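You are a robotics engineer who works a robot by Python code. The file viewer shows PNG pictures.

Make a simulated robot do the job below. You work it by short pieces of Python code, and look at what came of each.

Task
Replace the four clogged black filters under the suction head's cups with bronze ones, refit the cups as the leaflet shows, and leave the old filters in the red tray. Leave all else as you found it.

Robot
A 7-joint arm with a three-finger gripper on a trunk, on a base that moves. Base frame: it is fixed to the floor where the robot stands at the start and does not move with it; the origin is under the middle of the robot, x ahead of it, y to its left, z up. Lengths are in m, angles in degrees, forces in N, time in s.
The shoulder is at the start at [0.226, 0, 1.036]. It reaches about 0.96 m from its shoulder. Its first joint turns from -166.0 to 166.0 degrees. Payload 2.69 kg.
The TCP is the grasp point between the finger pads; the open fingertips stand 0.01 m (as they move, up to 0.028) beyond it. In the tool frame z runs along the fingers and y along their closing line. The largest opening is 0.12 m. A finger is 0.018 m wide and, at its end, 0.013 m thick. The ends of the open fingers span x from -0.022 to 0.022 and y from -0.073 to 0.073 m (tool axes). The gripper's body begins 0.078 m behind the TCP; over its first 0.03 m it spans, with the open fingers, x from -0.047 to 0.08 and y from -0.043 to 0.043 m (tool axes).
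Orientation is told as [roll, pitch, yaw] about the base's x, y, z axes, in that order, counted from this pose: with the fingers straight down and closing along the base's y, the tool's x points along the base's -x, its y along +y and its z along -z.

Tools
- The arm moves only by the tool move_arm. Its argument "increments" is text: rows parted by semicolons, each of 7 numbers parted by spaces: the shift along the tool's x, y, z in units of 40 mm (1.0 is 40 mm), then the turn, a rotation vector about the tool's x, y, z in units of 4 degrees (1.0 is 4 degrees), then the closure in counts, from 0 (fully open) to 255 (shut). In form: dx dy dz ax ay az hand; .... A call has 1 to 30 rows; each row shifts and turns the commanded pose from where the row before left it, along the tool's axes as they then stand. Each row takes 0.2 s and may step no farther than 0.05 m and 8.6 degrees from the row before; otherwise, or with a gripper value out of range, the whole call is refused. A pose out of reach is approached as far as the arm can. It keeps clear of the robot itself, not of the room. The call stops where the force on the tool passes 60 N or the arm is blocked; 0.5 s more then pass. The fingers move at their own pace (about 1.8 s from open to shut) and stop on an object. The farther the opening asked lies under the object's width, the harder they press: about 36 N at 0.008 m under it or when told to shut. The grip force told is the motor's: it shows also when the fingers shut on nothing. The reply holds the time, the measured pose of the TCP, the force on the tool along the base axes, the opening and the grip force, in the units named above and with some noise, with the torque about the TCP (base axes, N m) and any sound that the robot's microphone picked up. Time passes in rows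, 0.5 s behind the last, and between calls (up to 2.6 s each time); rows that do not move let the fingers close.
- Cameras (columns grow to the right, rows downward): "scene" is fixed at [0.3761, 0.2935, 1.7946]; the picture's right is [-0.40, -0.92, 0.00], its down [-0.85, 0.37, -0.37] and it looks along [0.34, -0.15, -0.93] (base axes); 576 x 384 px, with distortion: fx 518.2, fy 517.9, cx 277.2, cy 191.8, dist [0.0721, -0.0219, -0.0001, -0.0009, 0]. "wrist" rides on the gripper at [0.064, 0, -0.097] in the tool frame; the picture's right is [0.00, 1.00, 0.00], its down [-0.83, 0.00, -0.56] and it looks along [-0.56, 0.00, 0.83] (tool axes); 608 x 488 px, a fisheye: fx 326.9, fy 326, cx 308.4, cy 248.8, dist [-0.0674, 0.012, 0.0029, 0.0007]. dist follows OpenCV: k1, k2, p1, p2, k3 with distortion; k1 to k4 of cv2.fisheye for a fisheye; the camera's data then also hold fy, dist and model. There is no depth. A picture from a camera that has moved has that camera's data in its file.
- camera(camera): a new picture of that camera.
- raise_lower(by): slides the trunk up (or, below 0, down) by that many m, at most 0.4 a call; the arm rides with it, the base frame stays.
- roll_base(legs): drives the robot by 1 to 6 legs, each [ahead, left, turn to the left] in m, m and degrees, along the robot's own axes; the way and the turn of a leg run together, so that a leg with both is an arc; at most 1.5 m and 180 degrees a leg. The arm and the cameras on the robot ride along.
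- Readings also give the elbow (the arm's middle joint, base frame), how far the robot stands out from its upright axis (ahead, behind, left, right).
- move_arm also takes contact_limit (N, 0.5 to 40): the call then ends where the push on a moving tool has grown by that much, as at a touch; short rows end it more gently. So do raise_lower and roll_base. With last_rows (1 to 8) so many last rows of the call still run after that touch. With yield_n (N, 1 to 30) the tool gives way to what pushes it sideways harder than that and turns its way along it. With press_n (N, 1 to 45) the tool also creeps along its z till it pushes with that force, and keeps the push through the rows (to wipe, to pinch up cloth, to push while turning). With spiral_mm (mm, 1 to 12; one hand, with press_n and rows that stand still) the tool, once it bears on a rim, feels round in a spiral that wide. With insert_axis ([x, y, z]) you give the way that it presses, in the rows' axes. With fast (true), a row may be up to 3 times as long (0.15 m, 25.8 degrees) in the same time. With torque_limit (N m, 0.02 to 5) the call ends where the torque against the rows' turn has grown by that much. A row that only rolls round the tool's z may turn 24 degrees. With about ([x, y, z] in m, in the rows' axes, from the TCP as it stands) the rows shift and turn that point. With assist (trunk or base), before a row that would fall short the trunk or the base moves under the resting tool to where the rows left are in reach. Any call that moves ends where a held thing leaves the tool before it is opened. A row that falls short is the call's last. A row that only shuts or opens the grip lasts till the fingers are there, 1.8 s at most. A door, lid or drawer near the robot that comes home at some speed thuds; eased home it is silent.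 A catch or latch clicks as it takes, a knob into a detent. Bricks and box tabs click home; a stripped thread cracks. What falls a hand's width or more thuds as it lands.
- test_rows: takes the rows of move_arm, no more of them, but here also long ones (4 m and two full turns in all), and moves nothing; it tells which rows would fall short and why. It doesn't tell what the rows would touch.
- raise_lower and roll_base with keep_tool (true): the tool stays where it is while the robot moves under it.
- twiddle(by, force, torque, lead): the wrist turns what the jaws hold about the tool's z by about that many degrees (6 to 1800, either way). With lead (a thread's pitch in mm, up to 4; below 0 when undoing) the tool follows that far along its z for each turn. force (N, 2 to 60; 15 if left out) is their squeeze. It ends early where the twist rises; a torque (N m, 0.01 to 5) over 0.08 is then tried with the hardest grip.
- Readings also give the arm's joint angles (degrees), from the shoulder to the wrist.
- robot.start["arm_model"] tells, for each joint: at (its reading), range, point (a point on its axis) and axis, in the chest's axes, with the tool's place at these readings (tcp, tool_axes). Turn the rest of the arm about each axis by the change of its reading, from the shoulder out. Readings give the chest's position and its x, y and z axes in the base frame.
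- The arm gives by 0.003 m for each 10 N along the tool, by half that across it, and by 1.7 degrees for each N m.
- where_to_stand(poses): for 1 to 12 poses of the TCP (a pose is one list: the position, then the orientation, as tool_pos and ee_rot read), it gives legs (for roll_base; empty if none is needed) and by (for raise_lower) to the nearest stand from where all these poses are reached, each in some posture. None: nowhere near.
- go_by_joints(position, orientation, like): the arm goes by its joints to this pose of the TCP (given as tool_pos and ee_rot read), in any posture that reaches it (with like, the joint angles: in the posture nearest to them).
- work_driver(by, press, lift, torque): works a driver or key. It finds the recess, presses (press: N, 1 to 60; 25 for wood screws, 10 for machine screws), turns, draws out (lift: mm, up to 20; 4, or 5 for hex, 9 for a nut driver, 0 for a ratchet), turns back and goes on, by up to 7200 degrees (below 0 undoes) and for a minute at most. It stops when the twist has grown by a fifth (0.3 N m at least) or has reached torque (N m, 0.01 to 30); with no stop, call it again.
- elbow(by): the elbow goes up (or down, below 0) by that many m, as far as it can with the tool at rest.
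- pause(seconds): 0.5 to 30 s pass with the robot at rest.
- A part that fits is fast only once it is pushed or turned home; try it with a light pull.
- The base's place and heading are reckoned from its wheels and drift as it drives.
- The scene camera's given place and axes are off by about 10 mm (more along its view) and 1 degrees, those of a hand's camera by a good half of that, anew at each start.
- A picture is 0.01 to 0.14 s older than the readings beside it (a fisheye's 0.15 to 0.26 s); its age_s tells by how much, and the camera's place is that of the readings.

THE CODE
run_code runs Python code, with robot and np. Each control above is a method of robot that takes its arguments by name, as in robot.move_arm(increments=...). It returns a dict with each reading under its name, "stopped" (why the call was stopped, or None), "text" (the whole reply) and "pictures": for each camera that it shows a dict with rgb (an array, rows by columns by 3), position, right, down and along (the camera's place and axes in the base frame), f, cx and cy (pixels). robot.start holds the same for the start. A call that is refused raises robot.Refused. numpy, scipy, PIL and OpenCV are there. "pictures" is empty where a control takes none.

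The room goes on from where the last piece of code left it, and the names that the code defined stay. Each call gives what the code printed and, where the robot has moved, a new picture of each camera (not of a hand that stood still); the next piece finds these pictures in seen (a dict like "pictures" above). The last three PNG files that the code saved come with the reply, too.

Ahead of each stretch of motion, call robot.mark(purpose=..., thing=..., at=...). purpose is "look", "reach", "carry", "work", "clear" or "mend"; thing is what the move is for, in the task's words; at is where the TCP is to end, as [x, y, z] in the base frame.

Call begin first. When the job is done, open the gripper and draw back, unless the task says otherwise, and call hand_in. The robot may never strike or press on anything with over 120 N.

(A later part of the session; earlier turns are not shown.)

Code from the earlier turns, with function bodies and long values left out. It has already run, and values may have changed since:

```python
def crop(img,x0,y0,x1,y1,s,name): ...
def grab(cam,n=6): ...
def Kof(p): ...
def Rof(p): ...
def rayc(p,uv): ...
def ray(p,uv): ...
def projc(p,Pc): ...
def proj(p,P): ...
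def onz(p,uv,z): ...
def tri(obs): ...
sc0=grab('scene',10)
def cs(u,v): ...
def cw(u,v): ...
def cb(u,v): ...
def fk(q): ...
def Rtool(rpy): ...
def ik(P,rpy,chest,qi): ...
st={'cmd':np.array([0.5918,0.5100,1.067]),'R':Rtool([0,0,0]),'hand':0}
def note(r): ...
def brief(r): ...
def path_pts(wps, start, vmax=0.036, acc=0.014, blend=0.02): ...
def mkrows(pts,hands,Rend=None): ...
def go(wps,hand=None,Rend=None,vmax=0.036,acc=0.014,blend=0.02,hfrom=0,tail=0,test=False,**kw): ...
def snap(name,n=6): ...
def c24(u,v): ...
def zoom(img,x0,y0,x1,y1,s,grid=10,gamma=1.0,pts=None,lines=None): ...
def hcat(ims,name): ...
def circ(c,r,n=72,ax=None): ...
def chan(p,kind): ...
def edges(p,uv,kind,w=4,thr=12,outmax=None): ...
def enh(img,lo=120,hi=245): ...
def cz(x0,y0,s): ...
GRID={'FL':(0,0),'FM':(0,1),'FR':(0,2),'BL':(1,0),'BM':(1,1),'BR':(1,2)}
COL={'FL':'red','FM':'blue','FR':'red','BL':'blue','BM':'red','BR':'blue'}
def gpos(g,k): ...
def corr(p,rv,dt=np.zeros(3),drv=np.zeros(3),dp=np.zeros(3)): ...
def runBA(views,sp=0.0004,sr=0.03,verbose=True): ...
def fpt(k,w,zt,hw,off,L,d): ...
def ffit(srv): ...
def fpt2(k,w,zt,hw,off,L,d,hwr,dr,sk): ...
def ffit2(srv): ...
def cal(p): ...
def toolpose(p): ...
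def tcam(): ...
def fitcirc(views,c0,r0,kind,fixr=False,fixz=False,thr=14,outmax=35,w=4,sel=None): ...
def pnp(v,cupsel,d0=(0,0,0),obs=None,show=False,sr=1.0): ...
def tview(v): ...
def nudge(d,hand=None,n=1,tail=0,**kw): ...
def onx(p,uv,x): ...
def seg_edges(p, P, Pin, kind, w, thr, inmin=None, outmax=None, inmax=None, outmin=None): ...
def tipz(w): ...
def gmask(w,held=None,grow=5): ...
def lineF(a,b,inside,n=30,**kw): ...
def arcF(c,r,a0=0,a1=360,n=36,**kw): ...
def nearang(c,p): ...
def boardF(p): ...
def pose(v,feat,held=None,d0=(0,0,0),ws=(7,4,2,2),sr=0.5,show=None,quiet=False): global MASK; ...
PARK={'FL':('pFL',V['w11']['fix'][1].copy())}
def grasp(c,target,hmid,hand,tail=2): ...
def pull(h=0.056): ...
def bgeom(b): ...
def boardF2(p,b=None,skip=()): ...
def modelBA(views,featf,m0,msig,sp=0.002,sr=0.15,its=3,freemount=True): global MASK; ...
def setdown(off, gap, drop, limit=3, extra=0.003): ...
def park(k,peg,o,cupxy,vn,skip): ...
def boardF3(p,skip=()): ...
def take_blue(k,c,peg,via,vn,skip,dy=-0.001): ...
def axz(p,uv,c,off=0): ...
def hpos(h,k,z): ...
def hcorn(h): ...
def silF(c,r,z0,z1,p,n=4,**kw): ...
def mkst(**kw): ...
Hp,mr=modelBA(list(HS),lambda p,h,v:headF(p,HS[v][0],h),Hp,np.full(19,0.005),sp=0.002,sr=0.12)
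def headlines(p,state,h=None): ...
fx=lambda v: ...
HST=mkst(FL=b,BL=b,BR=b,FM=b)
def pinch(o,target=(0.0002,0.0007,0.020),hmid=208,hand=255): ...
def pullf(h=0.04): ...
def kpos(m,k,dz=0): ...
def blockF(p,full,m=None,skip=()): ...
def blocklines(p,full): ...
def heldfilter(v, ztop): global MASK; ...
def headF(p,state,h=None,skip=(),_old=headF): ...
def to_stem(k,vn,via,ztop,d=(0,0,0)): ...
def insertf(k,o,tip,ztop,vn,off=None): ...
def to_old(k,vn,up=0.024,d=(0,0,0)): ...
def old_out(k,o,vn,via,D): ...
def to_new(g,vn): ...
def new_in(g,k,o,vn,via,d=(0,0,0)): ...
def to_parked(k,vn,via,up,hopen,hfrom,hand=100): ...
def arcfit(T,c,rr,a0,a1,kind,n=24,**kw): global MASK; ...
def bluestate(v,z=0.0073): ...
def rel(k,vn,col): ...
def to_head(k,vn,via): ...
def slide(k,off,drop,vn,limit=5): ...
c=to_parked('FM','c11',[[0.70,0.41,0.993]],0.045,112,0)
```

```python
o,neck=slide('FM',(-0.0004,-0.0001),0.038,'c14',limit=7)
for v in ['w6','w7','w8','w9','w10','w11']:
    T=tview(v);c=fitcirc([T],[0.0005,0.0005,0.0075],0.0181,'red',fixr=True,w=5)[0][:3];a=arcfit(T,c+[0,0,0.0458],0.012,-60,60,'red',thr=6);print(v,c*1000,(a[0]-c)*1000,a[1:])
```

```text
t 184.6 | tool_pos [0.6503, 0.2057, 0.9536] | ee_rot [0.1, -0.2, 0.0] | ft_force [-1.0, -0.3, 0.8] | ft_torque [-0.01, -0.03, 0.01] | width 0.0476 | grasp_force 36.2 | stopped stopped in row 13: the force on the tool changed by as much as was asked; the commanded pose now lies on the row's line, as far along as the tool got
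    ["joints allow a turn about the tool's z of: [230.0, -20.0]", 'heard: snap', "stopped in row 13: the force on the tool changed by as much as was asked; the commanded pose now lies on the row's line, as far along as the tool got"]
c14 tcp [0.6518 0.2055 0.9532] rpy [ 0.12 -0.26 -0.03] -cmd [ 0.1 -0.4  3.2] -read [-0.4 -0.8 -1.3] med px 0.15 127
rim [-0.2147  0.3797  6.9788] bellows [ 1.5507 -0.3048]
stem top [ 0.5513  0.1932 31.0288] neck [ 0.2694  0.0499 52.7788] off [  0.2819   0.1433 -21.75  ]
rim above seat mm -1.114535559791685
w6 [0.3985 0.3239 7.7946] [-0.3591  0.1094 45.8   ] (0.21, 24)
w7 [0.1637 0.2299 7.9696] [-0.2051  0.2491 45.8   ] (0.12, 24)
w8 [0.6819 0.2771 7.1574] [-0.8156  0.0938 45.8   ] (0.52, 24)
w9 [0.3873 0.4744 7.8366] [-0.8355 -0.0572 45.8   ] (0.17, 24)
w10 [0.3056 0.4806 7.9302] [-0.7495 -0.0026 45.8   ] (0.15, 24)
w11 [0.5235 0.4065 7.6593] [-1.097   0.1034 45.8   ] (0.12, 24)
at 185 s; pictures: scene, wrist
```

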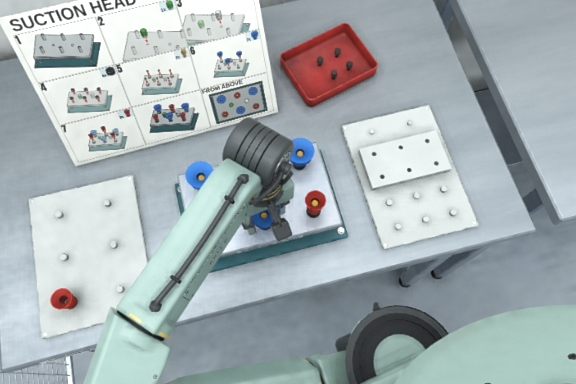

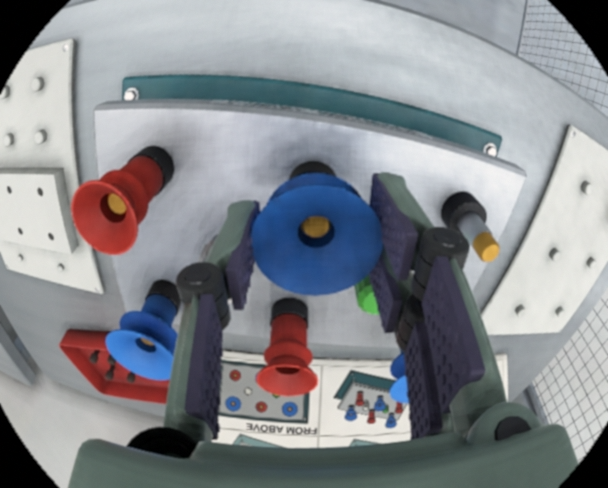

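```python
HST['FM']='cup';REDREF=np.array([-0.0006,0.0001,0])
PARK['FL']=('pFL',np.array([0.6729,0.5752,0.876]))
c=to_parked('FL','c15',[[0.668,0.47,0.995]],0.044,112,5,hand=135)
if np.hypot(c[0],c[1])<0.005 and 0.003<c[2]<0.012:
    r=grasp(c*[0.6,1,1,1],[0.0002,0.0004,0.0072],158,215,tail=1)
    snap('c16')['held']='red';T=tview('c16');c=fitcirc([T],[0.0005,0.0005,0.0075],0.0181,'red',fixr=True,w=5)[0][:3];a=arcfit(T,c+[0,0,0.0458],0.012,-60,60,'red',thr=6);print(c*1000,(a[0]-c)*1000)
    if 0.032<r['width']<0.036 and np.abs((a[0]-c-REDREF)[:2]).max()<0.0015:
        o,neck=to_head('FL','c17',[[0.668,0.43,1.0]])
```

```text
t 185.2 | tool_pos [0.6503, 0.2057, 0.9536] | ee_rot [0.1, -0.2, 0.0] | ft_force [0.1, -0.7, -0.1] | ft_torque [-0.01, 0.02, 0.01] | width 0.0671 | grasp_force 0.2 | stopped None
    ['mean force: [-0.24, -0.39, 0.11]', "joints allow a turn about the tool's z of: [230.0, -20.0]"]
t 188.8 | tool_pos [0.671, 0.5759, 0.8777] | ee_rot [-0.2, -0.1, 0.0] | ft_force [0.1, -0.5, 0.1] | ft_torque [-0.02, -0.01, -0.02] | width 0.0563 | grasp_force 0.0 | stopped None
    ["joints allow a turn about the tool's z of: [160.0, -180.0]"]
[-0.0008  0.0006  0.0079  0.0181] 0.3 57
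t 190.1 | tool_pos [0.6719, 0.5763, 0.8787] | ee_rot [-0.2, -0.2, 0.0] | ft_force [0.2, 0.4, -0.3] | ft_torque [0.0, 0.02, 0.0] | width 0.0337 | grasp_force 35.1 | stopped None
    ['mean force: [-0.32, -0.05, 0.06]', "joints allow a turn about the tool's z of: [160.0, -180.0]"]
[-0.1217  0.5874  6.9197] [-0.7756  0.1127 45.8   ]
t 193.4 | tool_pos [0.6636, 0.2948, 0.9893] | ee_rot [0.1, 0.1, 0.1] | ft_force [-0.1, -0.3, 0.0] | ft_torque [0.0, 0.02, -0.03] | width 0.0337 | grasp_force 36.1 | stopped None
    ['mean force: [0.13, -0.29, -0.58]', "joints allow a turn about the tool's z of: [210.0, -10.0]"]
c17 tcp [0.6653 0.2944 0.9895] rpy [ 0.16  0.05 -0.04] -cmd [-0.2 -0.6  1.5] -read [ 1.  -0.8 -0.1] med px 0.13 180
rim [-0.0877  0.2737  6.4491] neck raw [-0.5355  0.4992 52.2491]
stem top [-0.3435  0.211  67.3352] neck [ 0.0645  0.3992 52.2491] off [-0.408  -0.1882 15.0861]
at 193 s; pictures: scene, wrist, a.png
```

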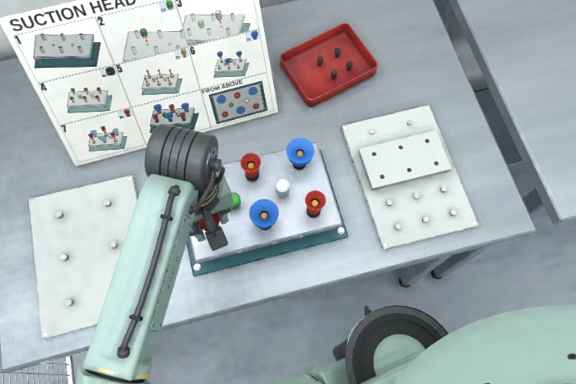

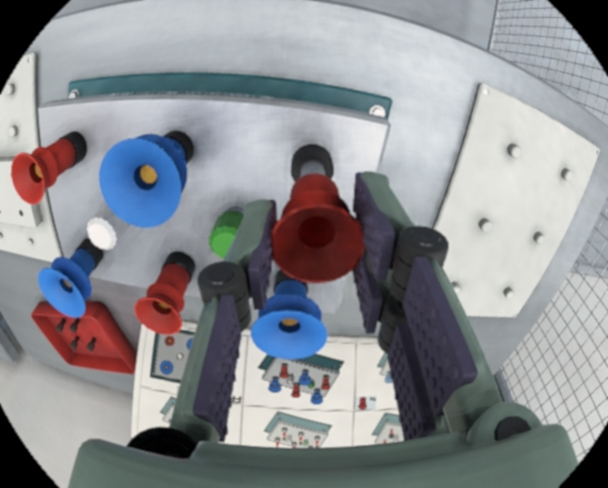

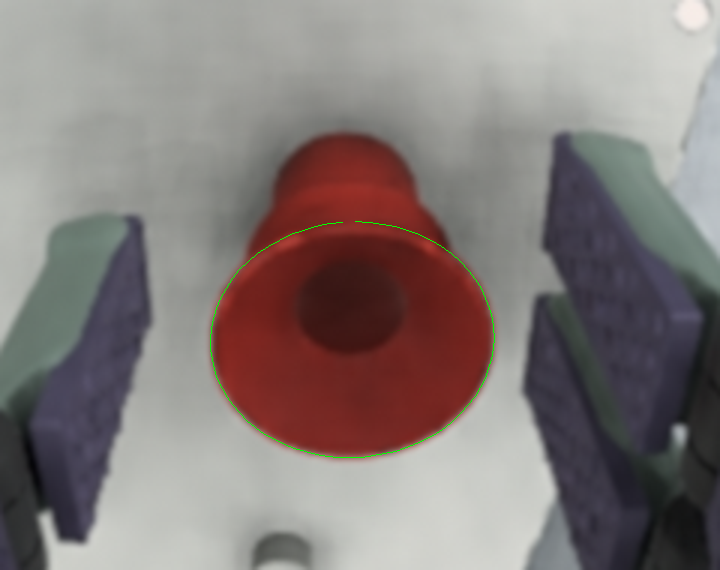

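```python
o,neck=slide('FL',(-0.0002,-0.0001),0.041,'c18',limit=7)
```

```text
t 196.8 | tool_pos [0.6644, 0.296, 0.9523] | ee_rot [-0.2, 0.0, 0.0] | ft_force [1.1, 0.5, 1.6] | ft_torque [0.01, 0.0, -0.01] | width 0.0337 | grasp_force 35.0 | stopped stopped in row 14: the force on the tool changed by as much as was asked; the commanded pose now lies on the row's line, as far along as the tool got
    ["joints allow a turn about the tool's z of: [210.0, -30.0]", 'heard: snap', "stopped in row 14: the force on the tool changed by as much as was asked; the commanded pose now lies on the row's line, as far along as the tool got"]
c18 tcp [0.6659 0.2944 0.9533] rpy [-0.03 -0.18 -0.06] -cmd [ 0.2 -0.5  6.3] -read [ 0.  -1.8 -0.5] med px 0.13 142
rim [0.414  0.5143 5.983 ] neck raw [-0.0308  0.6231 51.783 ]
stem top [ 0.3973  0.4534 31.1352] neck [ 0.5692  0.5231 51.783 ] off [ -0.1719  -0.0697 -20.6479]
rim above seat mm -0.012768345200364628
at 197 s; pictures: scene, wrist
```

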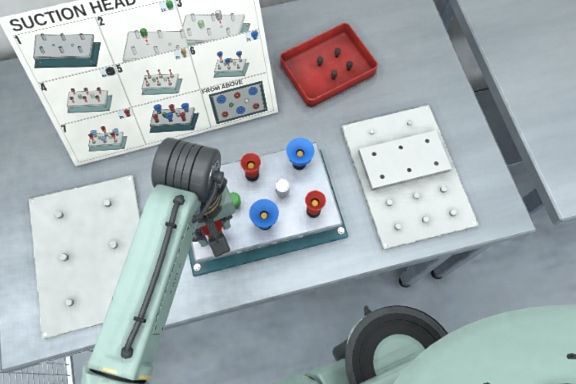

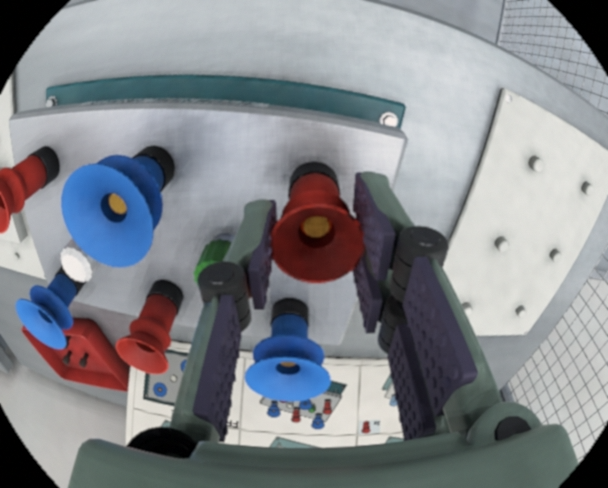

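```python
HST['FL']='cup'
robot.mark(purpose='clear',thing='suction head',at=[0.60,0.42,1.06])
r=nudge([0,0,0],hand=140)
r=go([st['cmd']+[0,0,0.06],[0.60,0.42,1.06]],hand=0,hfrom=3,blend=0.025,tail=1)
snap('end',8);p,pt,Rt=pose('end',lambda p:headF(p,HST),None,sr=0.12)
sc=grab('scene',8)
hcat([zoom(sc0['rgb'],160,10,400,290,3,grid=0),zoom(sc['rgb'],160,10,400,290,3,grid=0)],'a.png')
d=np.clip(128+2*(sc['rgb'].astype(float)-sc0['rgb']),0,255);zoom(d,0,0,576,384,2,grid=0).save('b.png')
zoom(p['rgb'],0,120,300,380,4,grid=0,lines=[proj(p,circ(hpos(Hp,k,Hp[2]),Hp[6 if COL[k]=='red' else 7])) for k in GRID]).save('c.png')
```

```text
t 197.4 | tool_pos [0.6637, 0.2964, 0.953] | ee_rot [-0.2, 0.0, 0.0] | ft_force [-0.1, -0.2, 0.2] | ft_torque [-0.01, 0.05, -0.01] | width 0.0543 | grasp_force 0.1 | stopped None
    ['mean force: [1.09, -0.19, 0.4]', "joints allow a turn about the tool's z of: [210.0, -30.0]"]
t 199.5 | tool_pos [0.596, 0.4199, 1.0587] | ee_rot [-0.1, 0.1, -0.1] | ft_force [-0.1, 0.0, -0.5] | ft_torque [0.04, 0.02, -0.02] | width 0.12 | grasp_force 0.1 | stopped None
    ["joints allow a turn about the tool's z of: [190.0, -10.0]"]
end tcp [0.5977 0.4206 1.0612] rpy [ 0.03  0.09 -0.19] -cmd [-2.3  0.6  1.2] -read [ 1.1 -0.8  1.4] med px 0.14 147
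at 200 s; pictures: scene, wrist, a.png, b.png, c.png
```

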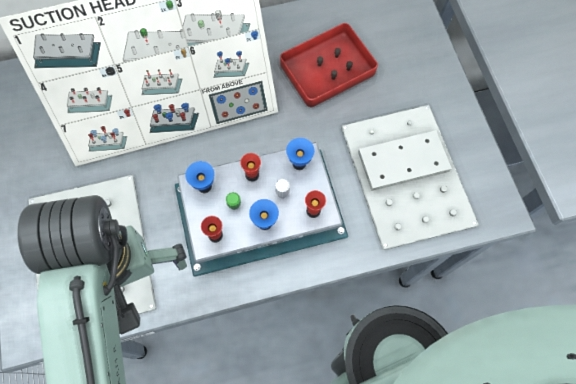

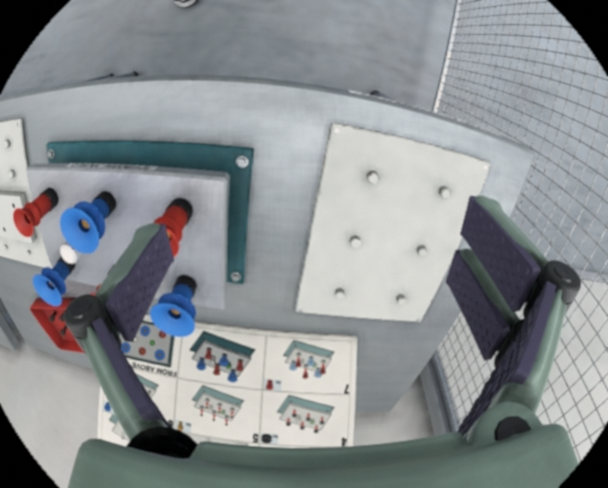

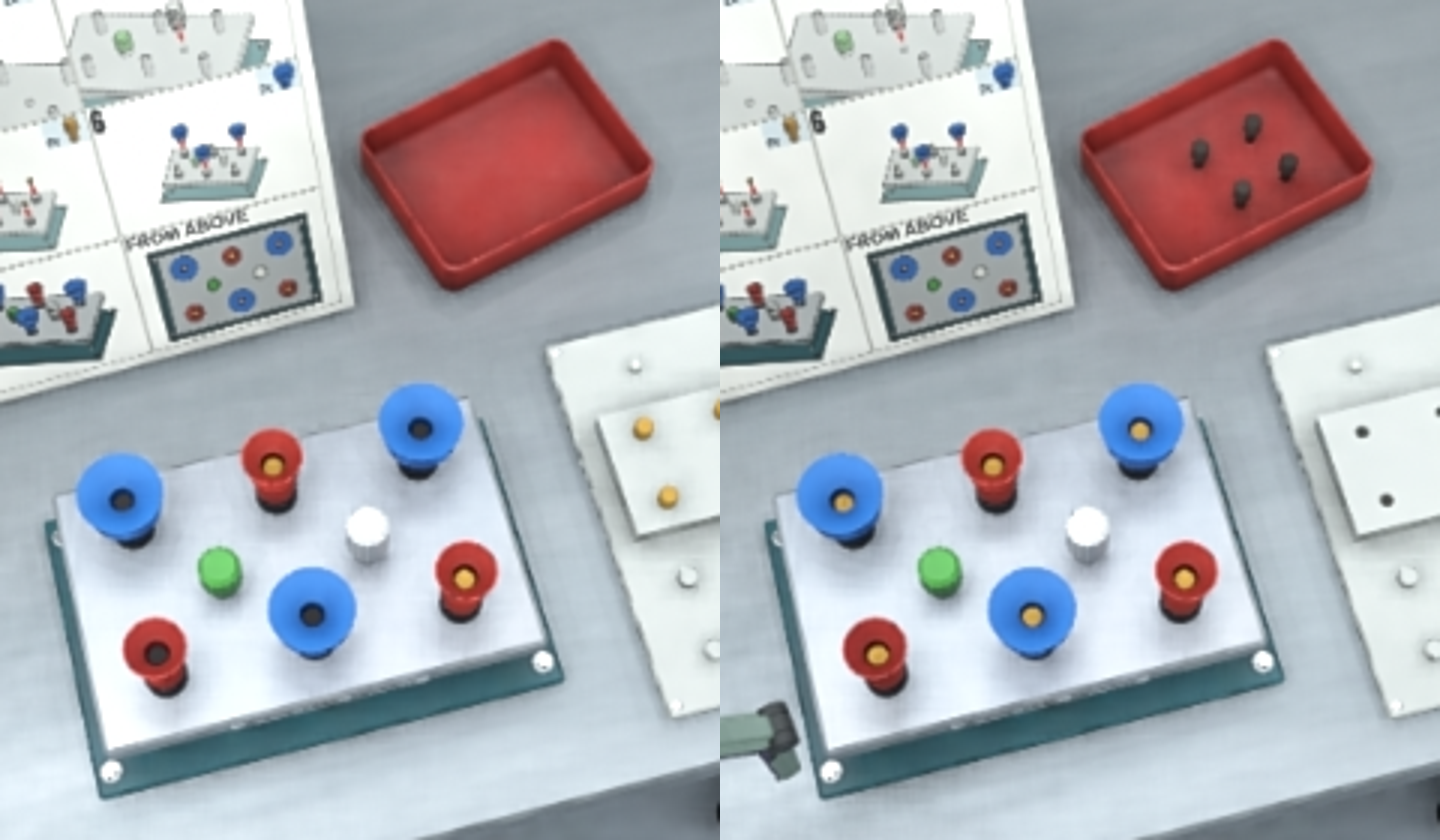

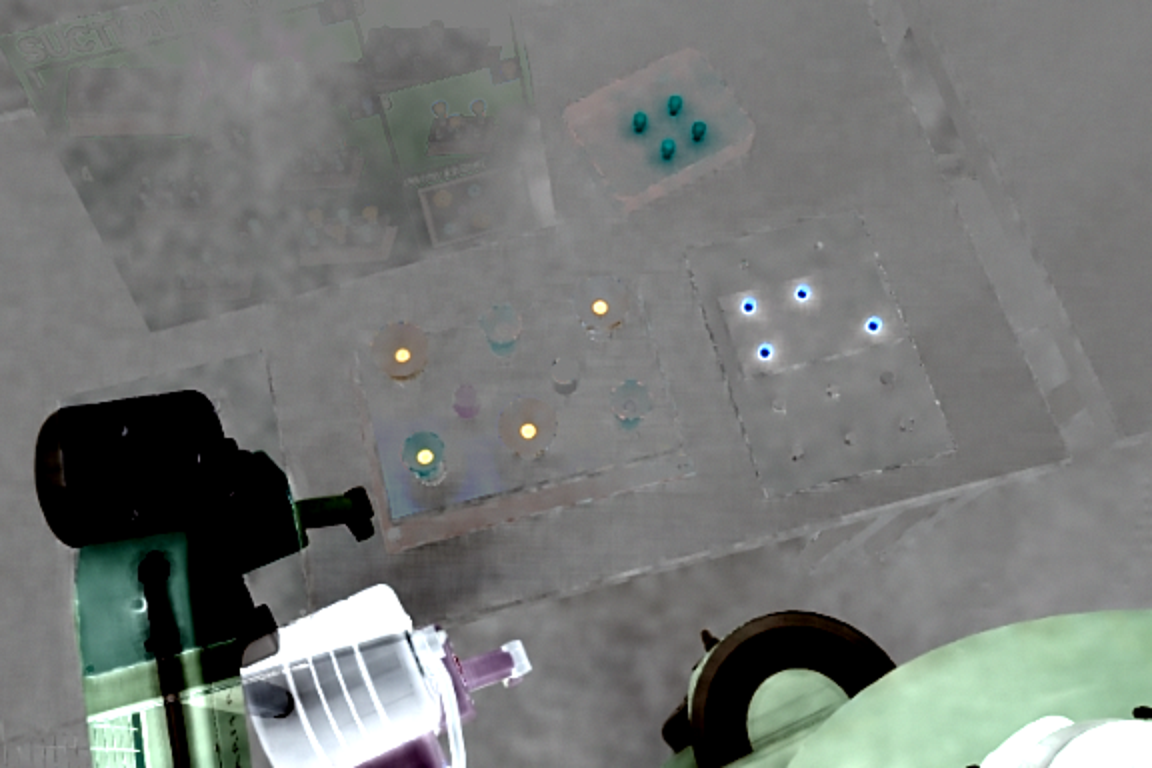

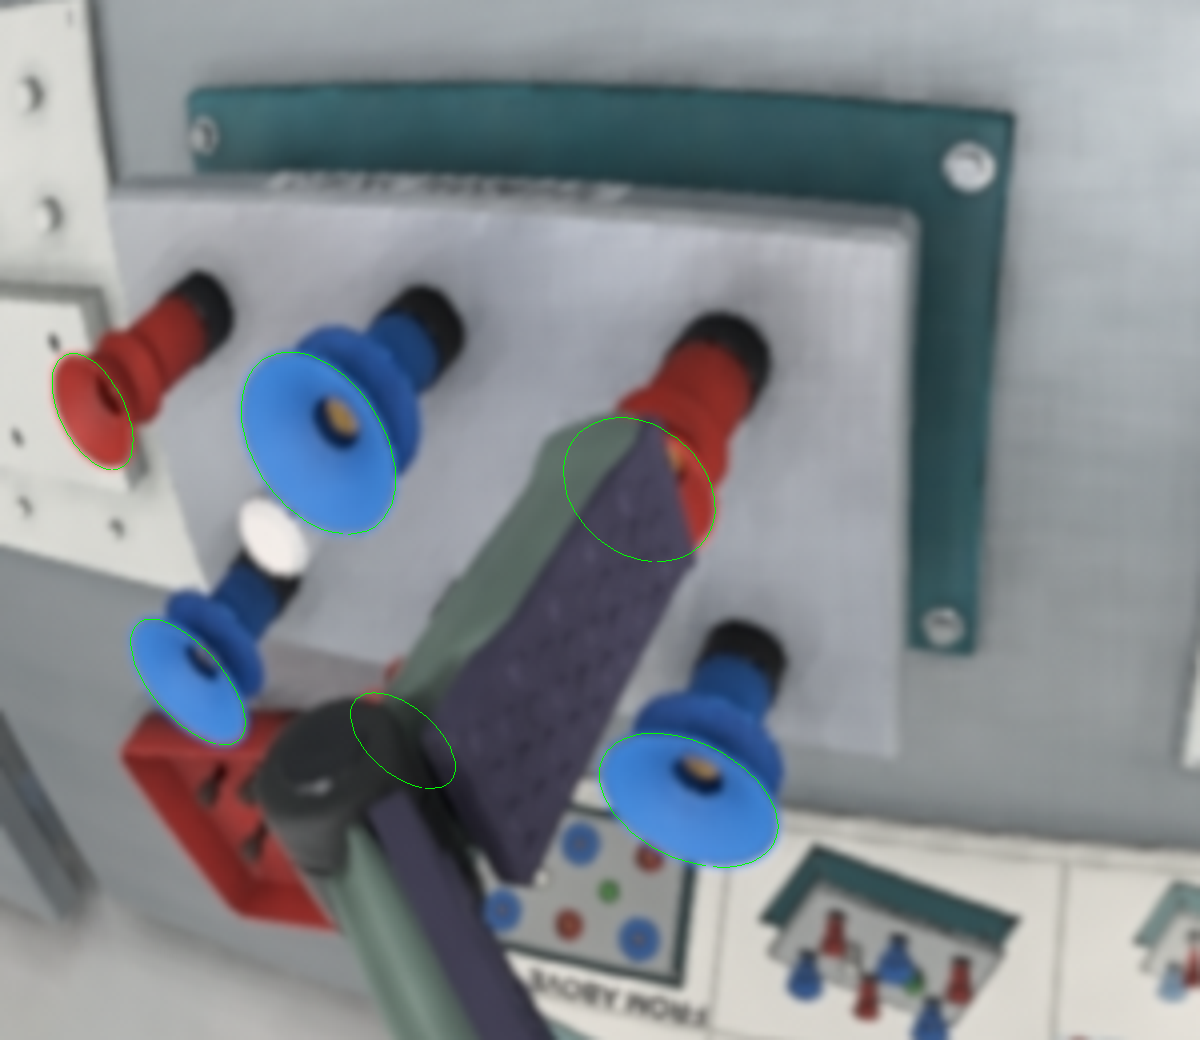

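Request:
hand_in()

```text
Handed in.
```

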